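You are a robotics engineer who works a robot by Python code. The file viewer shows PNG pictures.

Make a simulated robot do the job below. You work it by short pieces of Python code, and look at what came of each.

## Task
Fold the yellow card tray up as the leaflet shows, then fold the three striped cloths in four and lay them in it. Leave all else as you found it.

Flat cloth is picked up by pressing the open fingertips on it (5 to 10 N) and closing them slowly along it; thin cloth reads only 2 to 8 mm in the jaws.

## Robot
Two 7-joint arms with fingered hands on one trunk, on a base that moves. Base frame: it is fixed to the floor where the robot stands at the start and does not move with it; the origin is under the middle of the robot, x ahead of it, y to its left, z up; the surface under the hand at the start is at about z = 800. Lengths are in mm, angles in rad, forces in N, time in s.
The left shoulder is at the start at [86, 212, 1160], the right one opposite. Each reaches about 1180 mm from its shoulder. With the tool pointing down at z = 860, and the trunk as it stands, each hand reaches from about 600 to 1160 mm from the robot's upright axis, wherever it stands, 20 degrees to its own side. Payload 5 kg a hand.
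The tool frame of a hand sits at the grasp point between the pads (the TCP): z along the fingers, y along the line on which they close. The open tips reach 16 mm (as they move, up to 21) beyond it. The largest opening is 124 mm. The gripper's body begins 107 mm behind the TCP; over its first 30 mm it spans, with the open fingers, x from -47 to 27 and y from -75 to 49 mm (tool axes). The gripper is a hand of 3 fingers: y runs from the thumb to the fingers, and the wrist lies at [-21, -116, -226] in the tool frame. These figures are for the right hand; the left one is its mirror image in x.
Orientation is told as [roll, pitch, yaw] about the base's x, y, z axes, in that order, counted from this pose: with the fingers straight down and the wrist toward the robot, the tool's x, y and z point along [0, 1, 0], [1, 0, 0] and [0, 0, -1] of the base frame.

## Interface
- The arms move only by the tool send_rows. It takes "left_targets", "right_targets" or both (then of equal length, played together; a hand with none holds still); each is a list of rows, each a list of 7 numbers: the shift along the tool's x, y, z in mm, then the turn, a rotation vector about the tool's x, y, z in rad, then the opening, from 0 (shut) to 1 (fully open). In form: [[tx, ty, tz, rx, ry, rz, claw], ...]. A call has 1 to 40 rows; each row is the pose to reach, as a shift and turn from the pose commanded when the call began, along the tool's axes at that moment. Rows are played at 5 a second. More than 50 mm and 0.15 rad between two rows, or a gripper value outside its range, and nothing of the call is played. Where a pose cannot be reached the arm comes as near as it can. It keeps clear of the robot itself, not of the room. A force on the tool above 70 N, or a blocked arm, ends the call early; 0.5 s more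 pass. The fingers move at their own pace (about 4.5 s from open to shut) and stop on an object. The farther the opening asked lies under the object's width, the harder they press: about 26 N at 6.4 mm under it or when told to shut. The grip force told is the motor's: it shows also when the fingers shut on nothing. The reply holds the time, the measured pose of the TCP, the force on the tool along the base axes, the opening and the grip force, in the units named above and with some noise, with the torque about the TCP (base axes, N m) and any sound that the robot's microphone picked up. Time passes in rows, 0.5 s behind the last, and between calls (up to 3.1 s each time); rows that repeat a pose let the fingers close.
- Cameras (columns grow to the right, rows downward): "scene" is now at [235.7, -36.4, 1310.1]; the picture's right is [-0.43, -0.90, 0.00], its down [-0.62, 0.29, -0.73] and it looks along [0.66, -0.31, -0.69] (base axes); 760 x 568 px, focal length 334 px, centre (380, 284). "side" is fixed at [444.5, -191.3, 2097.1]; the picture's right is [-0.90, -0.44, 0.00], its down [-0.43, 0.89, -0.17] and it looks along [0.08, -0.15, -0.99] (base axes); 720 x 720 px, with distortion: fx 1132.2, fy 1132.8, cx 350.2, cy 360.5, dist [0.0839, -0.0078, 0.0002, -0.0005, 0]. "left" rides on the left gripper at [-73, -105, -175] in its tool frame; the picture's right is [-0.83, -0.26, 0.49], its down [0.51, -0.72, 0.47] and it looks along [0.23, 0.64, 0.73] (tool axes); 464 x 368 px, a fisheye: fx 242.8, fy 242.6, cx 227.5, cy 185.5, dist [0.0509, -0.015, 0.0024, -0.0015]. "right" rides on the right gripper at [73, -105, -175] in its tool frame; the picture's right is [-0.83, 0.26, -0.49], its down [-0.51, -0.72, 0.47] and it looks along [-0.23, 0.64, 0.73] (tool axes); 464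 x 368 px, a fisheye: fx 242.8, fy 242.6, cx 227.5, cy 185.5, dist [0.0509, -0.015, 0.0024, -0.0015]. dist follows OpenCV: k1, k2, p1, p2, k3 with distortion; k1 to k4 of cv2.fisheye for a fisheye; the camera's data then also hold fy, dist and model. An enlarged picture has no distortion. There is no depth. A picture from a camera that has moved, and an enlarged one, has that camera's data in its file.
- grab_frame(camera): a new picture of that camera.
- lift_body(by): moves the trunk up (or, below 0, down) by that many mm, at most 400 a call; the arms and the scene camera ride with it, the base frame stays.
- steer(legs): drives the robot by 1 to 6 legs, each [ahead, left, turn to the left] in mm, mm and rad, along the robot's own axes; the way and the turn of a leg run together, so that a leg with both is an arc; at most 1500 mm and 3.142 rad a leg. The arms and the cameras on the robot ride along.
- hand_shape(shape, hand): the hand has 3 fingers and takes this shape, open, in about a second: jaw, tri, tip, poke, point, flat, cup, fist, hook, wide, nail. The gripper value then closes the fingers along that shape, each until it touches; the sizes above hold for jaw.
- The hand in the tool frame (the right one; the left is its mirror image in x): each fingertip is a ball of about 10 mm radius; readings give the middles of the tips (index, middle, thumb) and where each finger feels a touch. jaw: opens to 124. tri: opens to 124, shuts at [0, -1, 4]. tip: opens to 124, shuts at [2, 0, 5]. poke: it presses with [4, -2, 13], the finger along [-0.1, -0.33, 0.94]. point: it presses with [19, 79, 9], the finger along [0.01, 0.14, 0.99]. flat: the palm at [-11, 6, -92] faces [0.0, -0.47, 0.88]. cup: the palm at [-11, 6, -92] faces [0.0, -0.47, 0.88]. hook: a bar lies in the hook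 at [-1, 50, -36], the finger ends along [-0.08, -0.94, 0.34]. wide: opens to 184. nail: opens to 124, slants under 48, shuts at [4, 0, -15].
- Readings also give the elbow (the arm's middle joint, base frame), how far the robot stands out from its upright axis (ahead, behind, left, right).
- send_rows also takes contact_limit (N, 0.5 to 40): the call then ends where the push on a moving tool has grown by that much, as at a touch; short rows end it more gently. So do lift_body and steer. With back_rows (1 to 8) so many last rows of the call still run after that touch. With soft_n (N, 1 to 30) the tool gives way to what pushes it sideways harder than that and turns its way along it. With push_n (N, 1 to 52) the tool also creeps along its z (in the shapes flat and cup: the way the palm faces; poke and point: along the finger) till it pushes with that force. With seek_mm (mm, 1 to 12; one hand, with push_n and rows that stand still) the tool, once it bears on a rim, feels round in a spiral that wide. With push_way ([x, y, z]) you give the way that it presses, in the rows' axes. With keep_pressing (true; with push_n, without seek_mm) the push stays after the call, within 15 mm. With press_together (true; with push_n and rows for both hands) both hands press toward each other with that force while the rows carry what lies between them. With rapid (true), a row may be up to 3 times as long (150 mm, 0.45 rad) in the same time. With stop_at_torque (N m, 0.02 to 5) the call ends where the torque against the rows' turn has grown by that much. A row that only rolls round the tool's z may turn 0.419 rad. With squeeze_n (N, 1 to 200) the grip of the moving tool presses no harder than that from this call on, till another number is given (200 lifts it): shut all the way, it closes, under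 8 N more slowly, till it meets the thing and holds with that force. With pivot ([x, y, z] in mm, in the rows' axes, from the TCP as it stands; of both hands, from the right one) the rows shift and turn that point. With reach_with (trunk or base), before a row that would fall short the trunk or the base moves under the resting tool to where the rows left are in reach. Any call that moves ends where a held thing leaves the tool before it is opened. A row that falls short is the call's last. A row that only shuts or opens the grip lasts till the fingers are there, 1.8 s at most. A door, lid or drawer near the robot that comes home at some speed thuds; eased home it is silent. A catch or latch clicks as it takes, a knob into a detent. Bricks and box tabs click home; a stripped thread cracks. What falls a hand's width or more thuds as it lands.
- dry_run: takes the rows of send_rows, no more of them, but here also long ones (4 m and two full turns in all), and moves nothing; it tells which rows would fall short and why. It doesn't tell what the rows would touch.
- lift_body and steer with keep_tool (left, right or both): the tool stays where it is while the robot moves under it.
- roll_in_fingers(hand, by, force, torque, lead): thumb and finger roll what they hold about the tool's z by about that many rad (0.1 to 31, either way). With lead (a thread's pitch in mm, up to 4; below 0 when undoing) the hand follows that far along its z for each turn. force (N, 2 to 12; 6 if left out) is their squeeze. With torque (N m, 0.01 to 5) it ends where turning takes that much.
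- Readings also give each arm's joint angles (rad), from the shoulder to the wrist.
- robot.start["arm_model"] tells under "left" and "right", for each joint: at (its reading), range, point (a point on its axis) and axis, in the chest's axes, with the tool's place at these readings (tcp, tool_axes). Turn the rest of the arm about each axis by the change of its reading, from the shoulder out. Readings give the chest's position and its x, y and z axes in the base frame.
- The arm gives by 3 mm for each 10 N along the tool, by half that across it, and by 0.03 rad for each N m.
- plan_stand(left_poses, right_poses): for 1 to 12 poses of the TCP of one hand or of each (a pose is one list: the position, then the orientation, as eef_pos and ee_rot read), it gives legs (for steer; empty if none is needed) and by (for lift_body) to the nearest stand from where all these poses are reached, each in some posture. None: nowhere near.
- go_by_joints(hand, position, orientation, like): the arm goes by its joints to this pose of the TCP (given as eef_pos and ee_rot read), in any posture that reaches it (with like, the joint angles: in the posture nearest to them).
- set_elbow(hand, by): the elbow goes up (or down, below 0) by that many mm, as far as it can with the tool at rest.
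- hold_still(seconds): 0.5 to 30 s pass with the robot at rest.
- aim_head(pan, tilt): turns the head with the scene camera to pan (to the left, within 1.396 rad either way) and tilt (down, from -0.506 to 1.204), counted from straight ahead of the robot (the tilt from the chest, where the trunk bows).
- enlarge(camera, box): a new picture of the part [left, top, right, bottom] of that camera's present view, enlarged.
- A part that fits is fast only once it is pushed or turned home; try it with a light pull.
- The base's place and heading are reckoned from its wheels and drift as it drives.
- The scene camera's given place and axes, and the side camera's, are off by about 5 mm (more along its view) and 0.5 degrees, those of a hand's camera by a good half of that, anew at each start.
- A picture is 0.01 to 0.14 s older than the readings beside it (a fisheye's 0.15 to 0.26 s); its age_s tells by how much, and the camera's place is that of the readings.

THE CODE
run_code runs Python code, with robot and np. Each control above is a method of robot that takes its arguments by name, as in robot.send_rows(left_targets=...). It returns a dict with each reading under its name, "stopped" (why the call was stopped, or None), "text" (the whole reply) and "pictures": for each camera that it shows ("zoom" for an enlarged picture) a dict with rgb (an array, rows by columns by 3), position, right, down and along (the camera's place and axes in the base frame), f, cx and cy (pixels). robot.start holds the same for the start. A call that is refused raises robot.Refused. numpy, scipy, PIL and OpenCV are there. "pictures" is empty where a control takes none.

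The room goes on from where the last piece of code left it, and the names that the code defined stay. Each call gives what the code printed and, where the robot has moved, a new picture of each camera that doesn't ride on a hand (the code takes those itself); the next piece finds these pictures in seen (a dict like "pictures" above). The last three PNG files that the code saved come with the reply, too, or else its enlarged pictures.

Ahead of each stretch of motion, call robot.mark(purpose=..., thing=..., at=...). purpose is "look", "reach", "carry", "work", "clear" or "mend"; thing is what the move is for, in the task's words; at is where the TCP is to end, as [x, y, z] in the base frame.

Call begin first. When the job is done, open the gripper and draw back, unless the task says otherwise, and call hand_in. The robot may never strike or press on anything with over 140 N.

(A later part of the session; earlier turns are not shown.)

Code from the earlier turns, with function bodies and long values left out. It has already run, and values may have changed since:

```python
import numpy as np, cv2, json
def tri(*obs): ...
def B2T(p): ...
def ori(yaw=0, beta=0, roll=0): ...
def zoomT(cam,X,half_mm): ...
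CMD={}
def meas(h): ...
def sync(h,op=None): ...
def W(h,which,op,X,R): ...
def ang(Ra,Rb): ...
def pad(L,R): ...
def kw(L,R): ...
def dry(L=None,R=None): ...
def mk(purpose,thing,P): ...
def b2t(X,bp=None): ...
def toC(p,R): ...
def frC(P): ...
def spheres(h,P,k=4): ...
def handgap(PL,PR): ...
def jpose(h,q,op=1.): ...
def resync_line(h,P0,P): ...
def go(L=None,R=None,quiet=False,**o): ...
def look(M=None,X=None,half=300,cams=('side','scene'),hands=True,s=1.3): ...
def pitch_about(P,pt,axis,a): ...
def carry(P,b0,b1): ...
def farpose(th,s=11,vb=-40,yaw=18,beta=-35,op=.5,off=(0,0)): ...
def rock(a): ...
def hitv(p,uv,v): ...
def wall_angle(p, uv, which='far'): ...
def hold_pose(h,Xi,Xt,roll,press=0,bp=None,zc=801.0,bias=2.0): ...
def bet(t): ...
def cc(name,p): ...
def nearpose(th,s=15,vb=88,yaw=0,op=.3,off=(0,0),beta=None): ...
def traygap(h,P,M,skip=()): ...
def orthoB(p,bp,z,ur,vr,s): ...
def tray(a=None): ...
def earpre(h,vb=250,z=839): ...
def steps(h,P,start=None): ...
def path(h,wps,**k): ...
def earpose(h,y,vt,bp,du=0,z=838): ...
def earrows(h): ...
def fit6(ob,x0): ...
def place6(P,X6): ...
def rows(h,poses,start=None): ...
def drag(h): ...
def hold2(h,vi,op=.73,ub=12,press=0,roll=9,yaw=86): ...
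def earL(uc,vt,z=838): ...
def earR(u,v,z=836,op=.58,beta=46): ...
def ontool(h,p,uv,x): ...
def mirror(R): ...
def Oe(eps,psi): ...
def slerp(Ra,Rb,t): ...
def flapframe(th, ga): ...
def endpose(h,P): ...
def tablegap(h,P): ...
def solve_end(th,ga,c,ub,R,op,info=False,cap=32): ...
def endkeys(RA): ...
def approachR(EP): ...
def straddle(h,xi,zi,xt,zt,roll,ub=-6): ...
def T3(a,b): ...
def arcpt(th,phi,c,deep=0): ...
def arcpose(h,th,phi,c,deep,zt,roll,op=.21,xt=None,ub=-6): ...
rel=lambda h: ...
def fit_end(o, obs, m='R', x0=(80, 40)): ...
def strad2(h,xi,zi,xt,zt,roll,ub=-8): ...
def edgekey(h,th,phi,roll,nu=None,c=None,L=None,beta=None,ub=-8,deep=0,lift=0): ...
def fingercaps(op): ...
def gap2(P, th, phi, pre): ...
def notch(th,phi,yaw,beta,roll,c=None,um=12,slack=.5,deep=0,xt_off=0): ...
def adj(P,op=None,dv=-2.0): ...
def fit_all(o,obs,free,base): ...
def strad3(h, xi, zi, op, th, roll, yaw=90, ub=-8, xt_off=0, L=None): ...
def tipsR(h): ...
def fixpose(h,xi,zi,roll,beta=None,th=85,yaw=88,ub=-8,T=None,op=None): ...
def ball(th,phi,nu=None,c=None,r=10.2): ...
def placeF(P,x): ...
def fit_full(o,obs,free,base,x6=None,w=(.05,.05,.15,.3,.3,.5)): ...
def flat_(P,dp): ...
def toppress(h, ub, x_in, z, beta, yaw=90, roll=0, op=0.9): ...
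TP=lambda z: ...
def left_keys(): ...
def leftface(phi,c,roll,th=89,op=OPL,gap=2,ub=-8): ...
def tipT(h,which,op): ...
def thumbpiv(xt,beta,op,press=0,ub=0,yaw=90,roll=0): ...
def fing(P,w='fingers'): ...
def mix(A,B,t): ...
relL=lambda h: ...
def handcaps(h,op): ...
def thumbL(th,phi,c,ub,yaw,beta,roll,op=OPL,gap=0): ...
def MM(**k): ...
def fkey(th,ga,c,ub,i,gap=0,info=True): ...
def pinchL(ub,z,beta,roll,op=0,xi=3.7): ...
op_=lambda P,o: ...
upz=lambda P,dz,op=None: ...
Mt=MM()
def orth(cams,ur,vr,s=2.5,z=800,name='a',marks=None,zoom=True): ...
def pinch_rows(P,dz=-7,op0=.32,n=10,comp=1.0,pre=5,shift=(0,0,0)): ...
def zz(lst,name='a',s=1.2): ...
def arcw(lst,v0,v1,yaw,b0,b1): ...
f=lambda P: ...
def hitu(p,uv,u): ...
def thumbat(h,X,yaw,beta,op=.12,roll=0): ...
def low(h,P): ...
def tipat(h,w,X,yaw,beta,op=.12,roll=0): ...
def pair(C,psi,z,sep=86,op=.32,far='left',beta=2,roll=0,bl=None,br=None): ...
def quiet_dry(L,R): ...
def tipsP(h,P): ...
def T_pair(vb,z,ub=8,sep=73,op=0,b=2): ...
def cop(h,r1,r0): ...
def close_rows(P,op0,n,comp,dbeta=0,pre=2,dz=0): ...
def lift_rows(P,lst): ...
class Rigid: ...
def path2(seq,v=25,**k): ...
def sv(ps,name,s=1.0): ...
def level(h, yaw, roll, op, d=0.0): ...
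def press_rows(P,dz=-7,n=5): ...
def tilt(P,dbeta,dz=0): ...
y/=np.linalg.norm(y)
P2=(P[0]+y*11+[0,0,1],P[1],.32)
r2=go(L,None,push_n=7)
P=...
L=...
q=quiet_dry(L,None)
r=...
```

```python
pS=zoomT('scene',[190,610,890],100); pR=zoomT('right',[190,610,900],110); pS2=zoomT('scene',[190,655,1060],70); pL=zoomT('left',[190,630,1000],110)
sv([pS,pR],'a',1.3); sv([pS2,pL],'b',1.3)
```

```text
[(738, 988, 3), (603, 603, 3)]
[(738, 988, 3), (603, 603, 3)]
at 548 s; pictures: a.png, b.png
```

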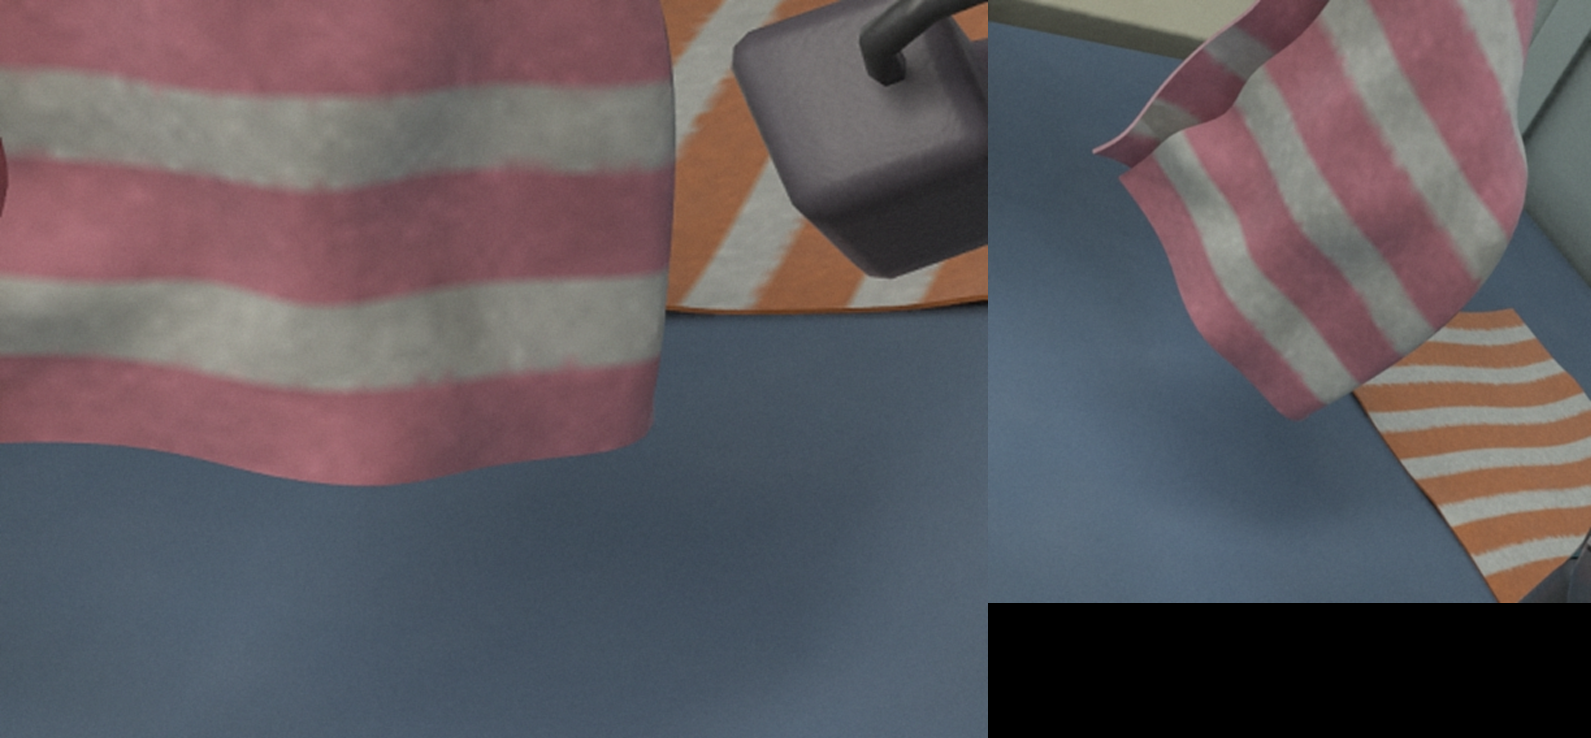

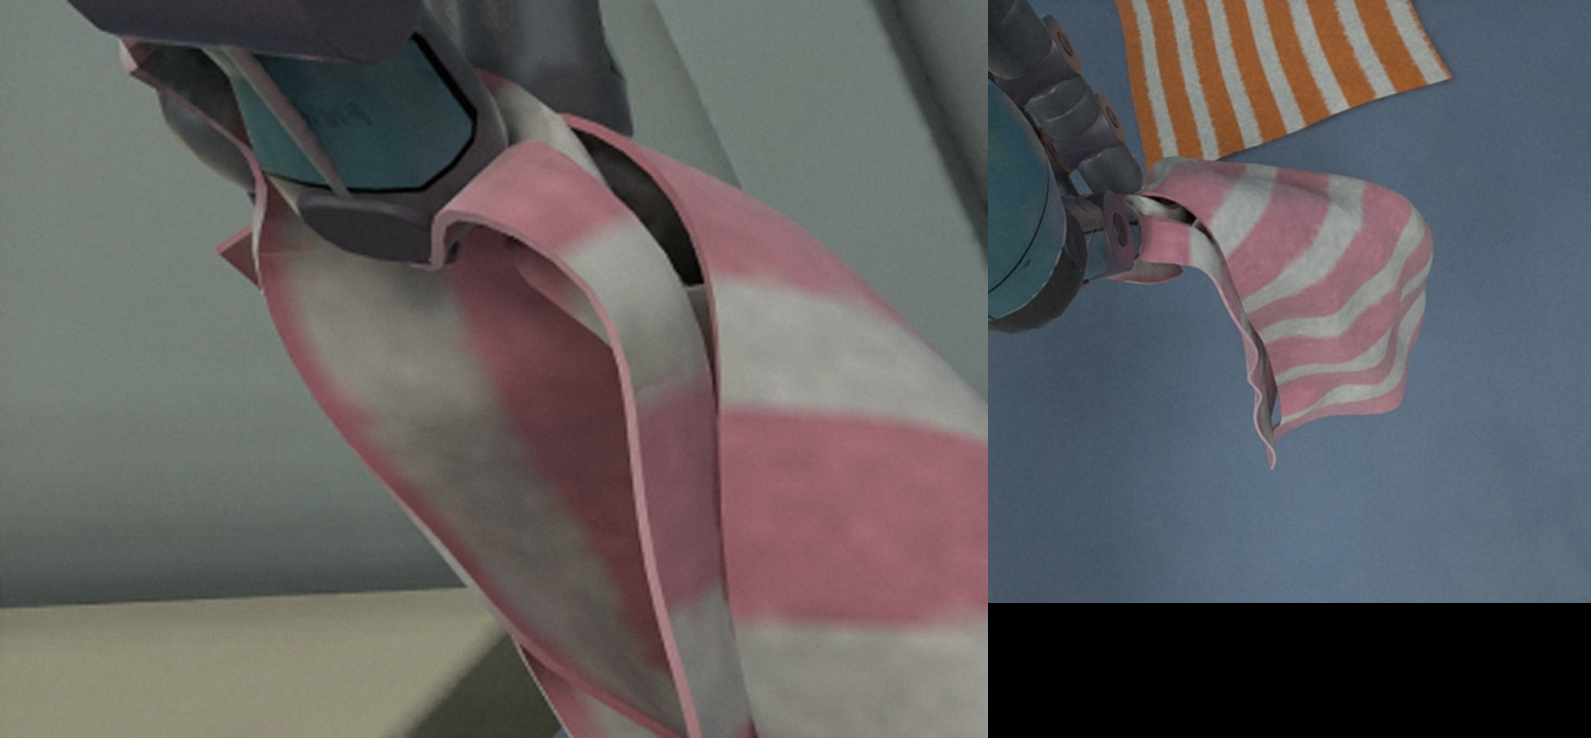

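```python
def triT(*o):
    X,e=tri(*o); return B2T(X).round(1),e
A=triT((pR,(80.8,117)),(pL,(219,360))); B=triT((pR,(102,137.7)),(pL,(222,334))); F=triT((pR,(244,319)),(pL,(317,314)),(pS,(496,337)))
print(A,B,F,np.linalg.norm(A[0]-B[0]),np.linalg.norm(F[0]-B[0]),np.linalg.norm(A[0]-F[0]))
```

```text
(array([123.8, 669.4, 924. ]), [0.2, 0.2]) (array([136.2, 665.4, 917.7]), [0.9, 0.9]) (array([146.8, 582.8, 902.8]), [16.1, 28.0, 12.6]) 14.472387501722002 84.5998226948497 92.07605551933688
at 548 s; pictures: none, as the robot has not moved
```

```python
L=path('left',[(np.array([160,590,1065.]),ori(42,0,0),0),(np.array([128,535,1020.]),ori(72,0,0),0)],v=20)
L2=path('left',[(np.array([126,548,985.]),ori(72,0,0),0),(np.array([124,600,935.]),ori(62,0,0),0),(np.array([118,655,895.]),ori(40,0,0),0),(np.array([108,700,875.]),ori(15,0,0),0)],v=18,start=L[-1])
R=path('right',[(np.array([30,370,935.]),ori(20,1,0),.38)],n=6)
L=L+L2
q=quiet_dry(L,R); print(len(L),q,min(handgap(a,b) for a,b in zip(*pad(L,R))),min(traygap('right',a,Mt) for a in R))
```

```text
29 every row is in reach (np.float64(91.6), 'wrist2', 'wrist2') (43.6, 'middle2', 'Ltop')
at 548 s; pictures: scene, side
```

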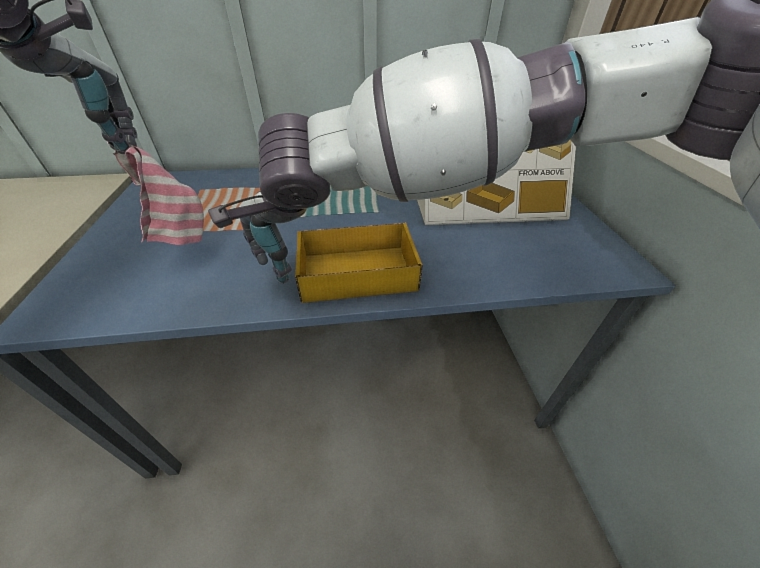

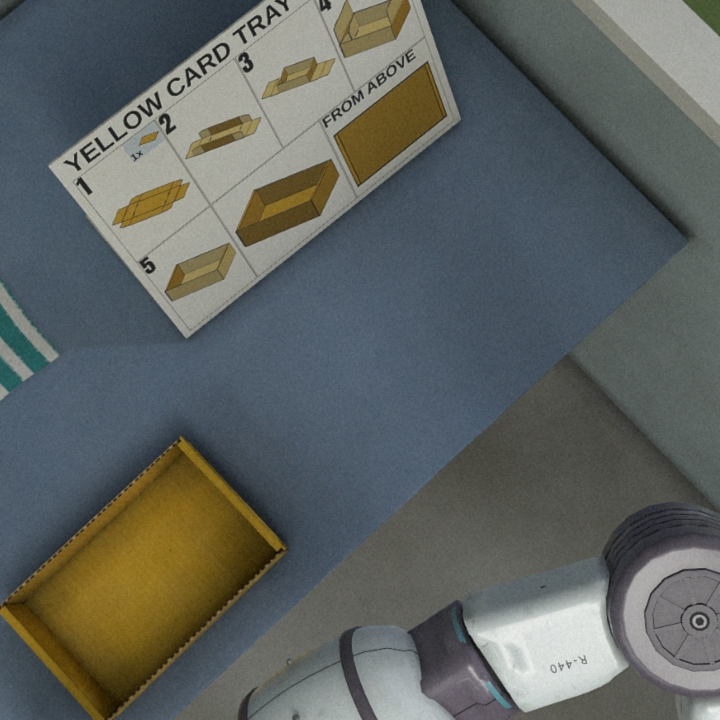

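```python
g_=min(handgap(a,CMD['right']) for a in L); print(g_)
if g_[0]>40:
    mk('mend','pink striped cloth',L)
    r=go(L,None)
    orth(['scene','left','right'],(30,260),(450,760),s=2.0,z=801,name='b')
    zz([('scene',[130,620,820],150),('right',[130,600,820],150)],name='a',s=1.1)
```

```text
(np.float64(76.5), 'thumb1', 'index0')
t 554.0 stopped None
  left T [108.25 700.3  874.9 ] rpy [-0.    0.11 15.17] F [-0.39  0.16  0.  ] w 3.5 g 25.6 elb [-387.  909. 1175.]
  right T [ 19.61 399.71 925.9 ] rpy [-0.11 -0.97 30.12] F [-0.68 -0.18 -0.6 ] w 44.1 g 0.0 elb [-184.  -91. 1265.]
   > left joints allow a turn about the tool's z of: [3.491, -2.443]
at 554 s; pictures: scene, side, b.png, a.png
```

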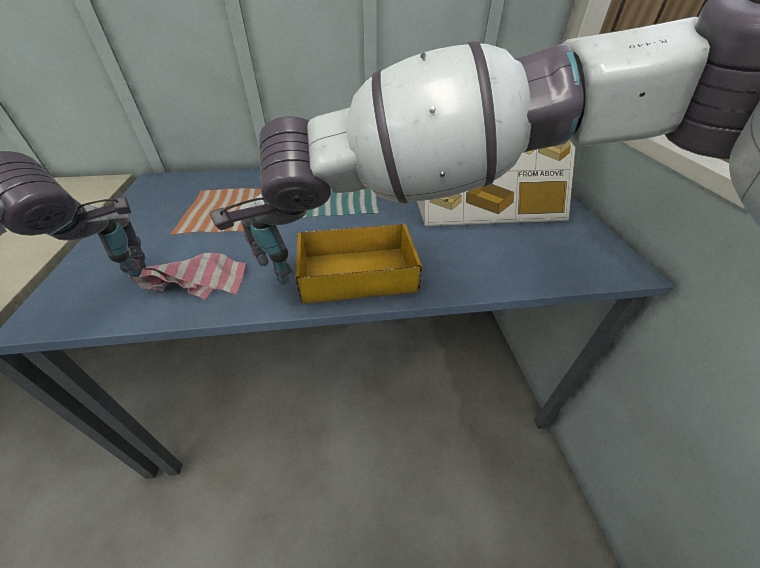

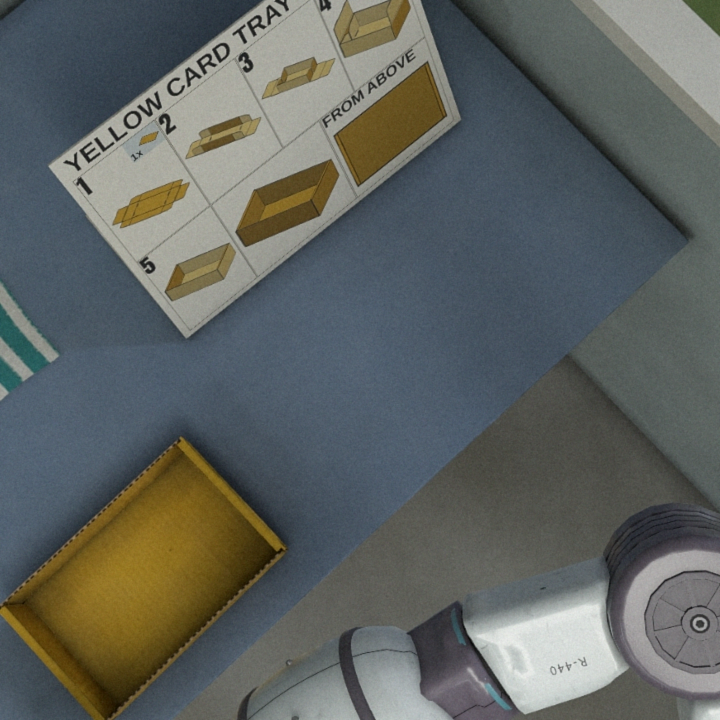

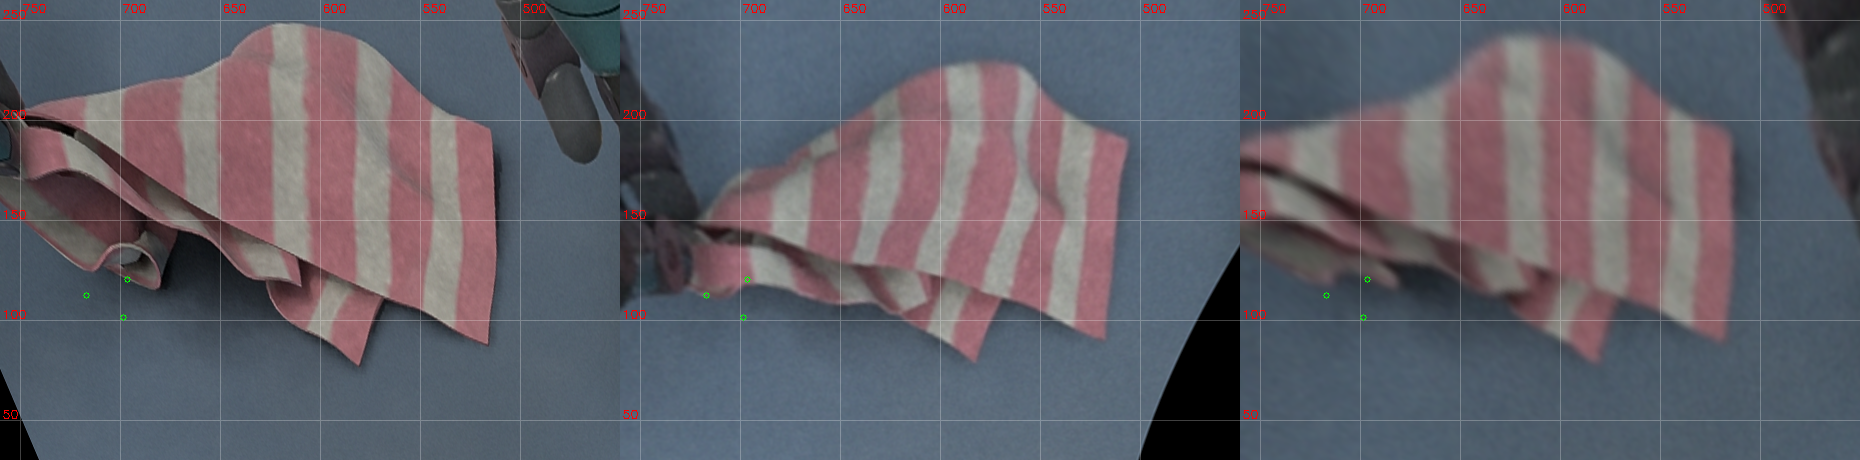

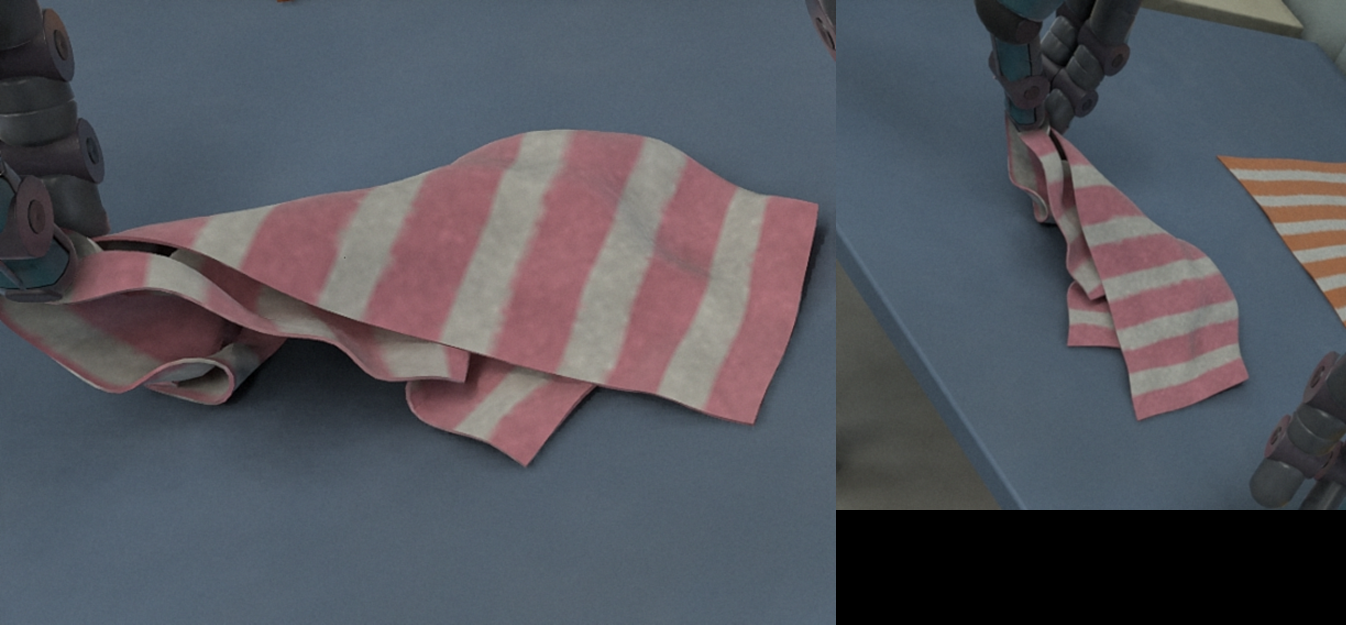

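```python
P=CMD['left']; Rl=P[1]
L=[(np.array(p,float),Rl,o) for p,o in(([108,706,862],0),([108,712,850],0),([108,716,842],.06),([108,717,841],.14),([108,718,845],.22),([107,722,858],.3))]
L+=path('left',[(np.array([100,775,905.]),ori(-12,1,0),.34)],v=20,start=L[-1])
op=.34
PRg=tipat('right','thumb',[103,538,817],4,.6,op,0)
R=[CMD['right']]*2+path('right',[(np.array([95,470,905.]),ori(15,1,0),op),upz(PRg,26)],v=20)
print(tipsP('right',PRg),len(L),len(R),min(handgap(a,b) for a,b in zip(*pad(L,R))),min(traygap('right',a,Mt) for a in R))
q=quiet_dry(L,R); print(q)
if 'every row' in q and min(handgap(a,b) for a,b in zip(*pad(L,R)))[0]>20:
    mk('reach','pink striped cloth',R)
    r=go(L,R)
    orth(['scene','left','right'],(50,230),(470,660),s=3,z=801,name='b')
```

```text
[array([164.7, 551. , 816.5]), array([166.8, 526.9, 816.5]), array([103., 538., 817.])] 13 14 (np.float64(80.0), 'cam', 'cam') (46.2, 'middle2', 'L')
every row is in reach
t 557.3 stopped None
  left T [100.59 775.   905.1 ] rpy [  0.11  -0.97 -11.93] F [-0.28 -0.12  0.  ] w 42.3 g 0.0 elb [-438.  934. 1174.]
  right T [133.84 539.85 848.4 ] rpy [-0.23 -0.4   4.34] F [-0.68 -0.18 -0.4 ] w 42.9 g 0.0 elb [-148.  118. 1194.]
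   > left joints allow a turn about the tool's z of: [2.793, -2.967]
   > right joints allow a turn about the tool's z of: [1.222, -1.92]
at 557 s; pictures: scene, side, b.png
```

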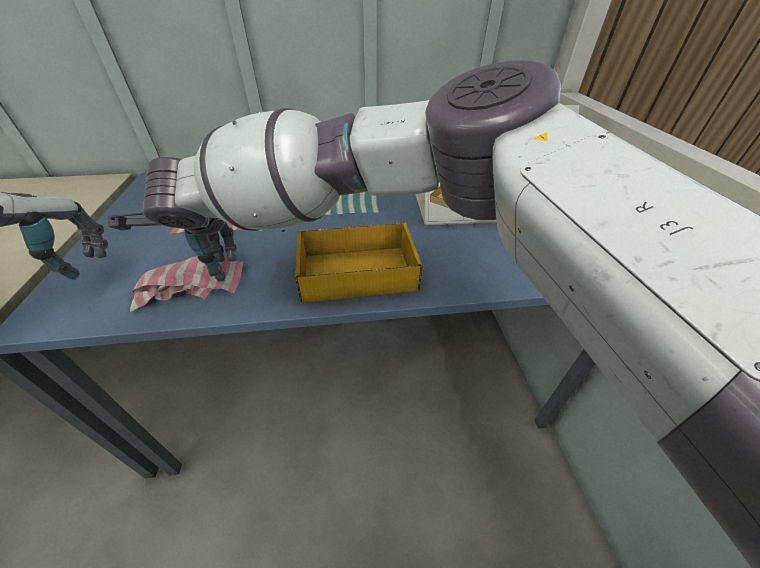

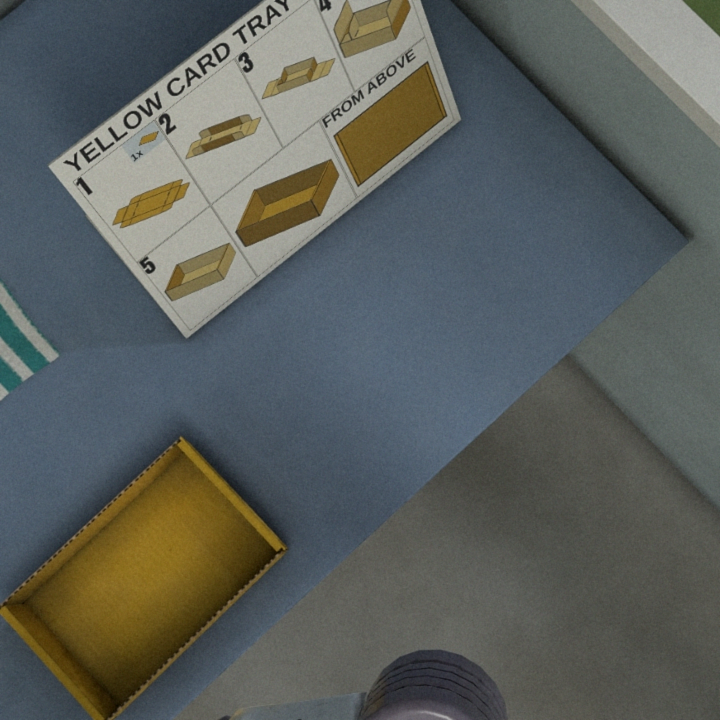

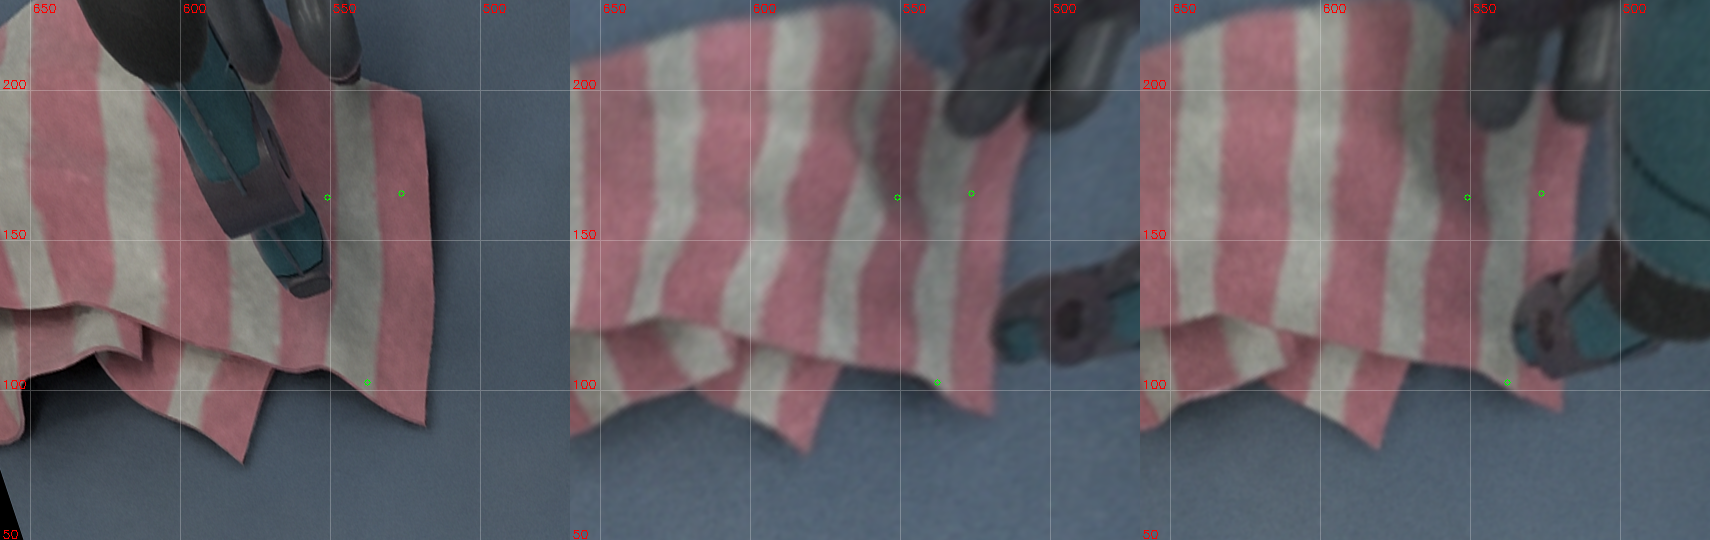

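```python
op=.32
PRg=tipat('right','thumb',[105,535,817],2,.6,op,0)
R=path('right',[PRg],v=9)
mk('reach','pink striped cloth',R)
r=go(None,R,quiet=True)
if not r['stopped']:
    R=pinch_rows(CMD['right'],-7.5,op,10,-1,pre=4)
    mk('work','pink striped cloth',R)
    r2=go(None,R,push_n=7); CMD['right']=op_(CMD['right'],0)
    print(cop('right',r2,r))
    if not r2['stopped']:
        P=CMD['right']; R=[(P[0]+[0,dv,z],P[1],0) for z,dv in((3,0),(8,0),(16,0),(28,3),(44,8),(64,14))]
        mk('carry','pink striped cloth',R)
        r=go(None,R)
zz([('scene',[150,560,830],110),('left',[150,560,840],120),('right',[150,550,840],100)],name='a',s=1.0)
```

```text
t 562.4 stopped None
  left T [ 99.49 775.29 905.7 ] rpy [  0.11  -1.09 -11.88] F [-0.49  0.12 -0.1 ] w 42.3 g 0.0 elb [-438.  936. 1173.]
  right T [151.96 537.91 814.7 ] rpy [ 0.11 -0.8   2.33] F [-2.42  0.06  8.1 ] w 5.8 g 26.0 elb [-148.  125. 1157.]
   > right joints allow a turn about the tool's z of: [1.047, -1.745]
(array([ 0.4, -1.3, -8.7]), np.float64(2.4), np.float64(7.2))
t 564.1 stopped None
  left T [100.16 775.25 904.6 ] rpy [  0.11  -1.03 -11.88] F [-0.52  0.21 -0.1 ] w 42.3 g 0.0 elb [-438.  936. 1173.]
  right T [153.46 550.95 874.1 ] rpy [-0.11 -0.63  2.22] F [-0.43 -0.51 -0.9 ] w 2.0 g 25.7 elb [-148.  124. 1139.]
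   > right joints allow a turn about the tool's z of: [1.047, -1.745]
at 564 s; pictures: scene, side, a.png
```

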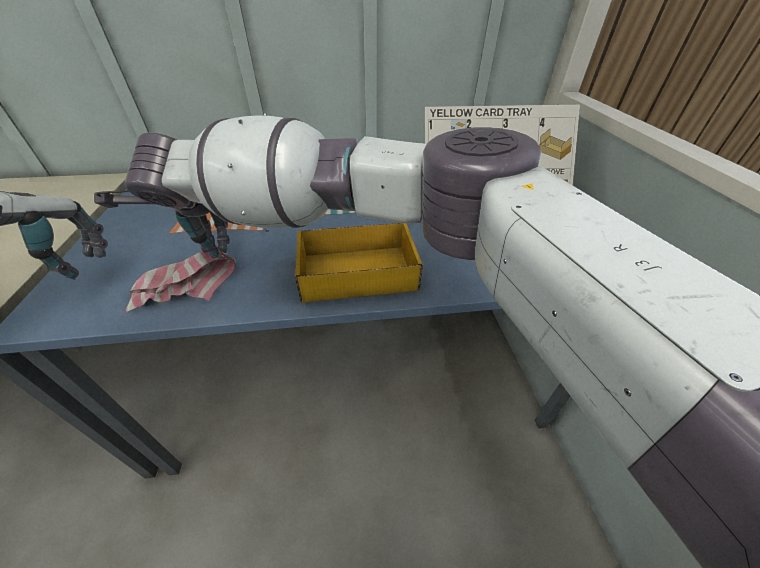

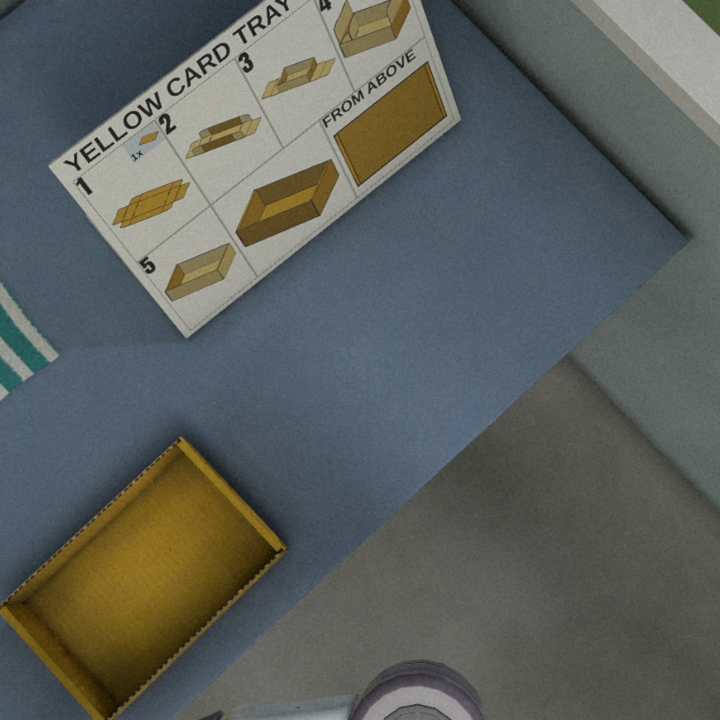

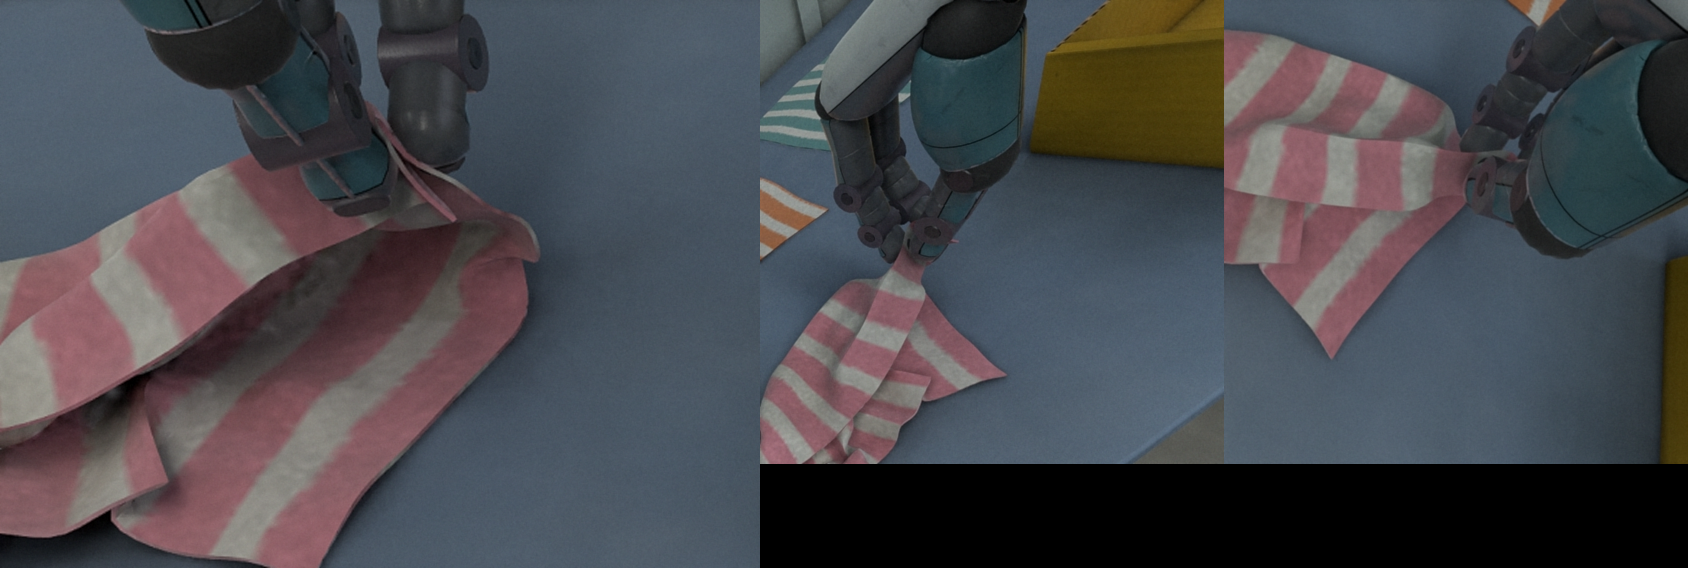

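```python
sync('right',0)
R=path('right',[(np.array([165,580,960.]),ori(8,0,0),0),(np.array([190,615,1060.]),ori(18,0,0),0),(np.array([215,640,1150.]),ori(28,0,0),0)],v=24)
q=quiet_dry(None,R); print(len(R),q,min(handgap(CMD['left'],b) for b in R))
if 'every row' in q:
    mk('mend','pink striped cloth',R)
    r=go(None,R)
    zz([('scene',[210,640,970],200),('left',[210,640,960],200),('right',[215,640,980],130)],name='a',s=1.0)
```

```text
15 every row is in reach (np.float64(64.5), 'cam', 'cam')
t 567.8 stopped None
  left T [100.53 774.64 904.8 ] rpy [  0.11  -1.03 -11.88] F [-0.46 -0.2  -0.1 ] w 42.3 g 0.1 elb [-438.  935. 1175.]
  right T [ 214.25  637.49 1150.4 ] rpy [ 0.29 -0.4  27.71] F [-0.7  -0.41 -0.6 ] w 1.7 g 26.1 elb [-217.  294. 1278.]
   > right joints allow a turn about the tool's z of: [0.0, 0.0]
at 570 s; pictures: scene, side, a.png
```

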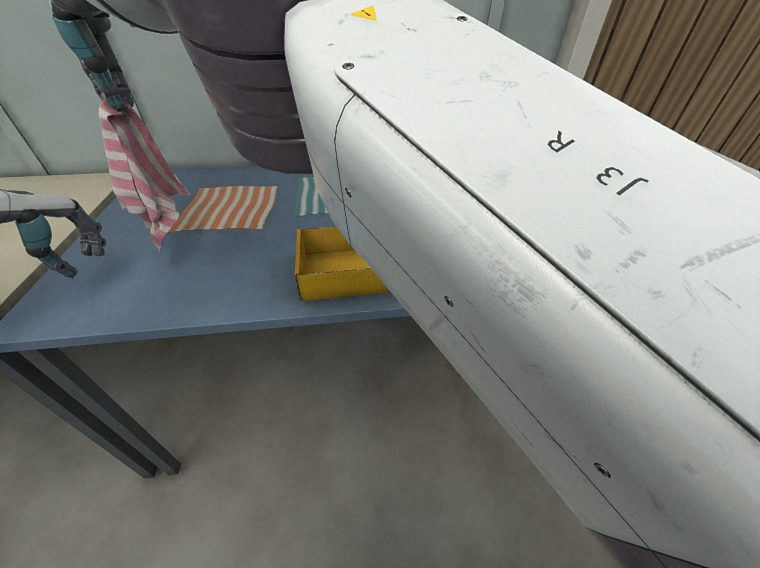

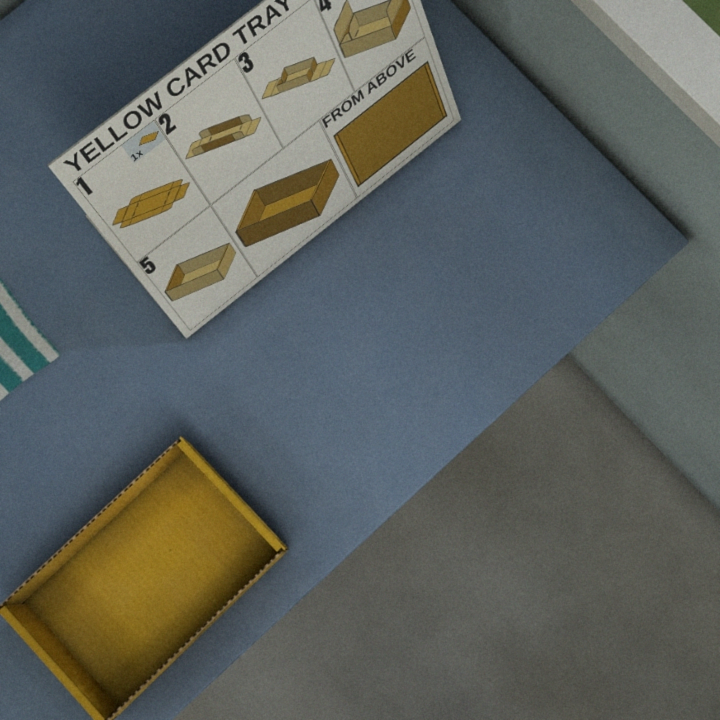

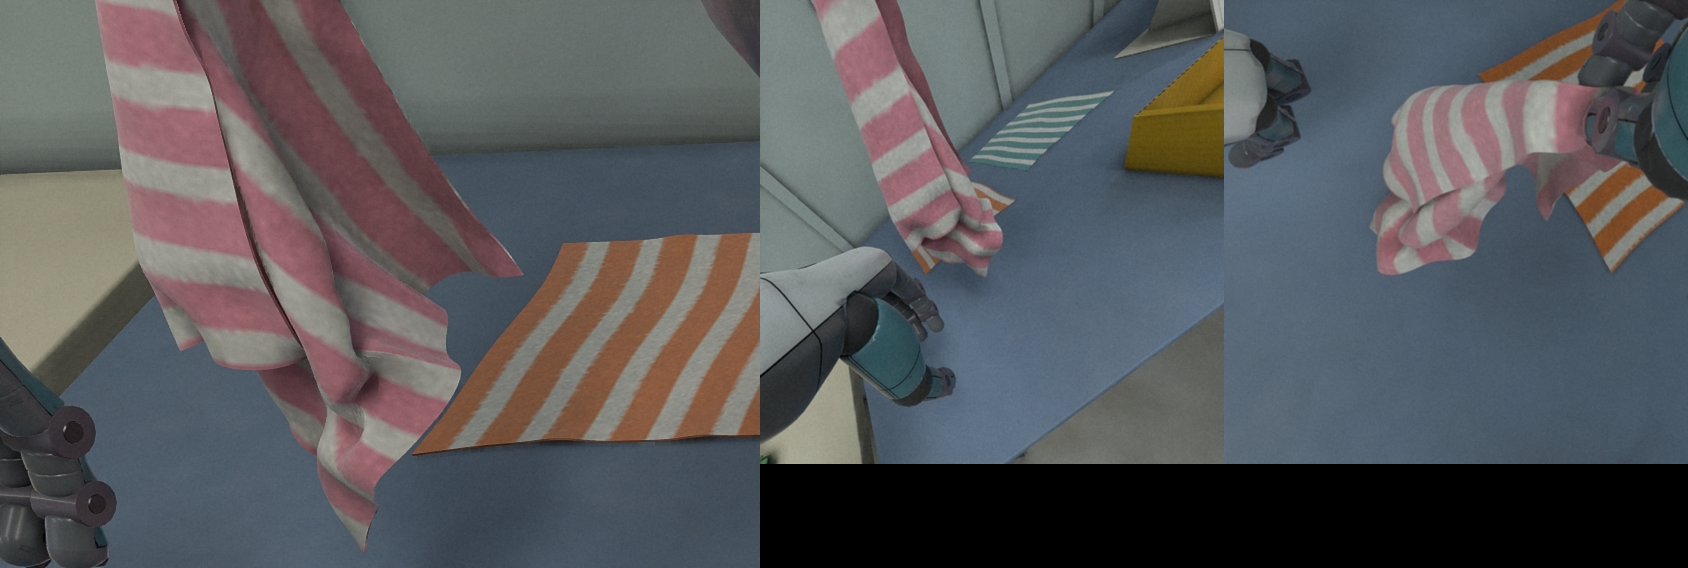

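```python
pS=zoomT('scene',[215,640,940],170); pR=zoomT('right',[215,640,940],130); pL=zoomT('left',[215,640,910],110)
sv([pS,pR,pL],'a',1.0)
```

```text
[(568, 760, 3), (464, 464, 3), (464, 464, 3)]
at 570 s; pictures: a.png
```

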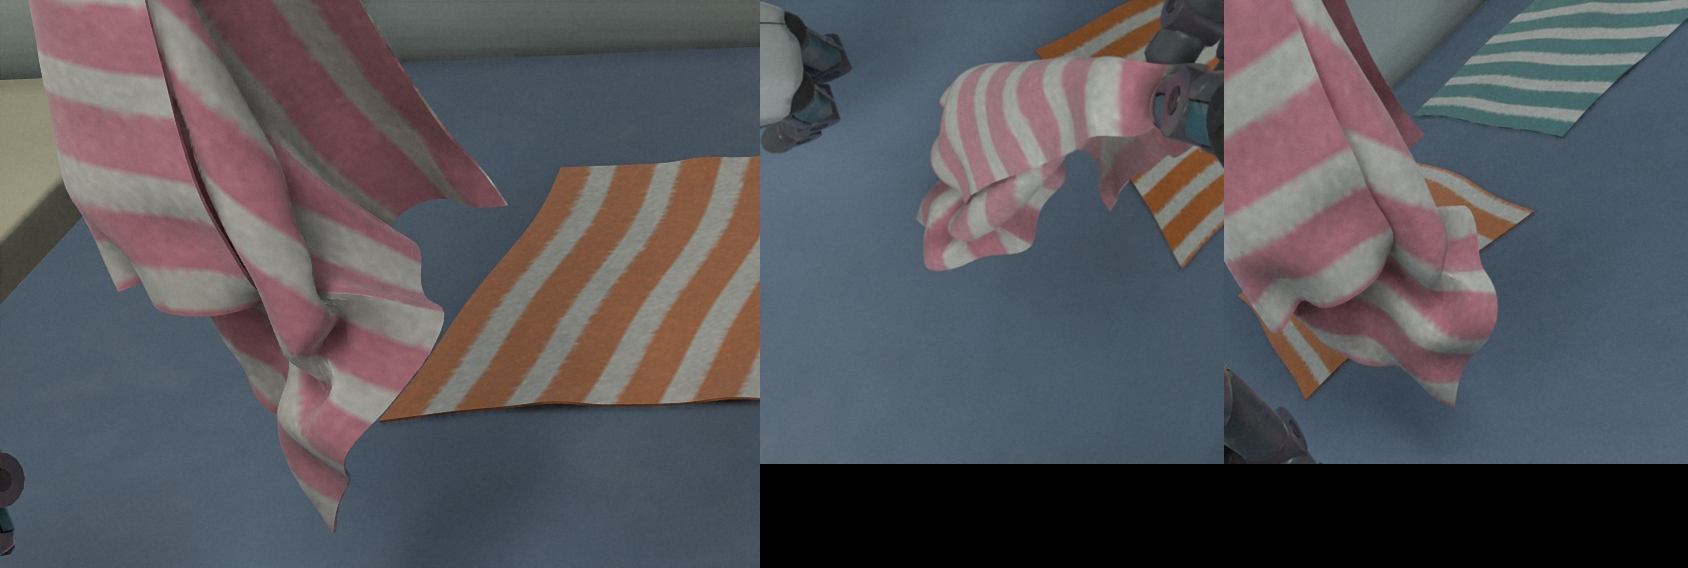

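```python
print('Aright',triT((pS,(506,205)),(pR,(1111-760,211))))
print('tip',triT((pS,(335,532)),(pL,(1454-1224,406))))
print('left pt',triT((pS,(119,291)),(pL,(1283-1224,333))))
print('edge bend',triT((pS,(443,315)),(pR,(1032-760,246))))
```

```text
Aright (array([247.4, 598.5, 953.3]), [1.2, 1.2])
tip (array([172.5, 674.7, 860. ]), [0.1, 0.1])
left pt (array([203.6, 722. , 948.5]), [0.2, 0.2])
edge bend (array([201. , 614.3, 934.3]), [1.4, 1.4])
at 570 s; pictures: none, as the robot has not moved
```

```python
sync('right',0)
R=path('right',[(np.array([236,600,1088.]),ori(22,0,0),0),(np.array([216,562,1000.]),ori(15,0,0),0),(np.array([140,540,917.]),ori(18,0,0),0),(np.array([72,522,866.]),ori(25,0,0),0)],v=20)
q=quiet_dry(None,R); print(len(R),q,min(handgap(CMD['left'],b) for b in R))
if 'every row' in q:
    mk('mend','pink striped cloth',R)
    r=go(None,R)
    orth(['scene','left','right'],(30,330),(450,760),s=1.9,z=801,name='b')
    zz([('scene',[190,580,820],150),('left',[190,580,820],160)],name='a',s=1.1)
```

```text
21 every row is in reach (np.float64(104.5), 'cam', 'cam')
t 574.8 stopped None
  left T [100.29 775.19 904.5 ] rpy [  0.11  -1.03 -11.88] F [-0.45  0.03 -0.3 ] w 42.3 g 0.0 elb [-438.  935. 1176.]
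  right T [ 72.68 521.88 866.9 ] rpy [ 0.06  0.52 25.19] F [-0.72 -0.09 -0.9 ] w 1.7 g 25.5 elb [-145.   31. 1140.]
   > right joints allow a turn about the tool's z of: [2.094, -2.269]
at 575 s; pictures: scene, side, b.png, a.png
```

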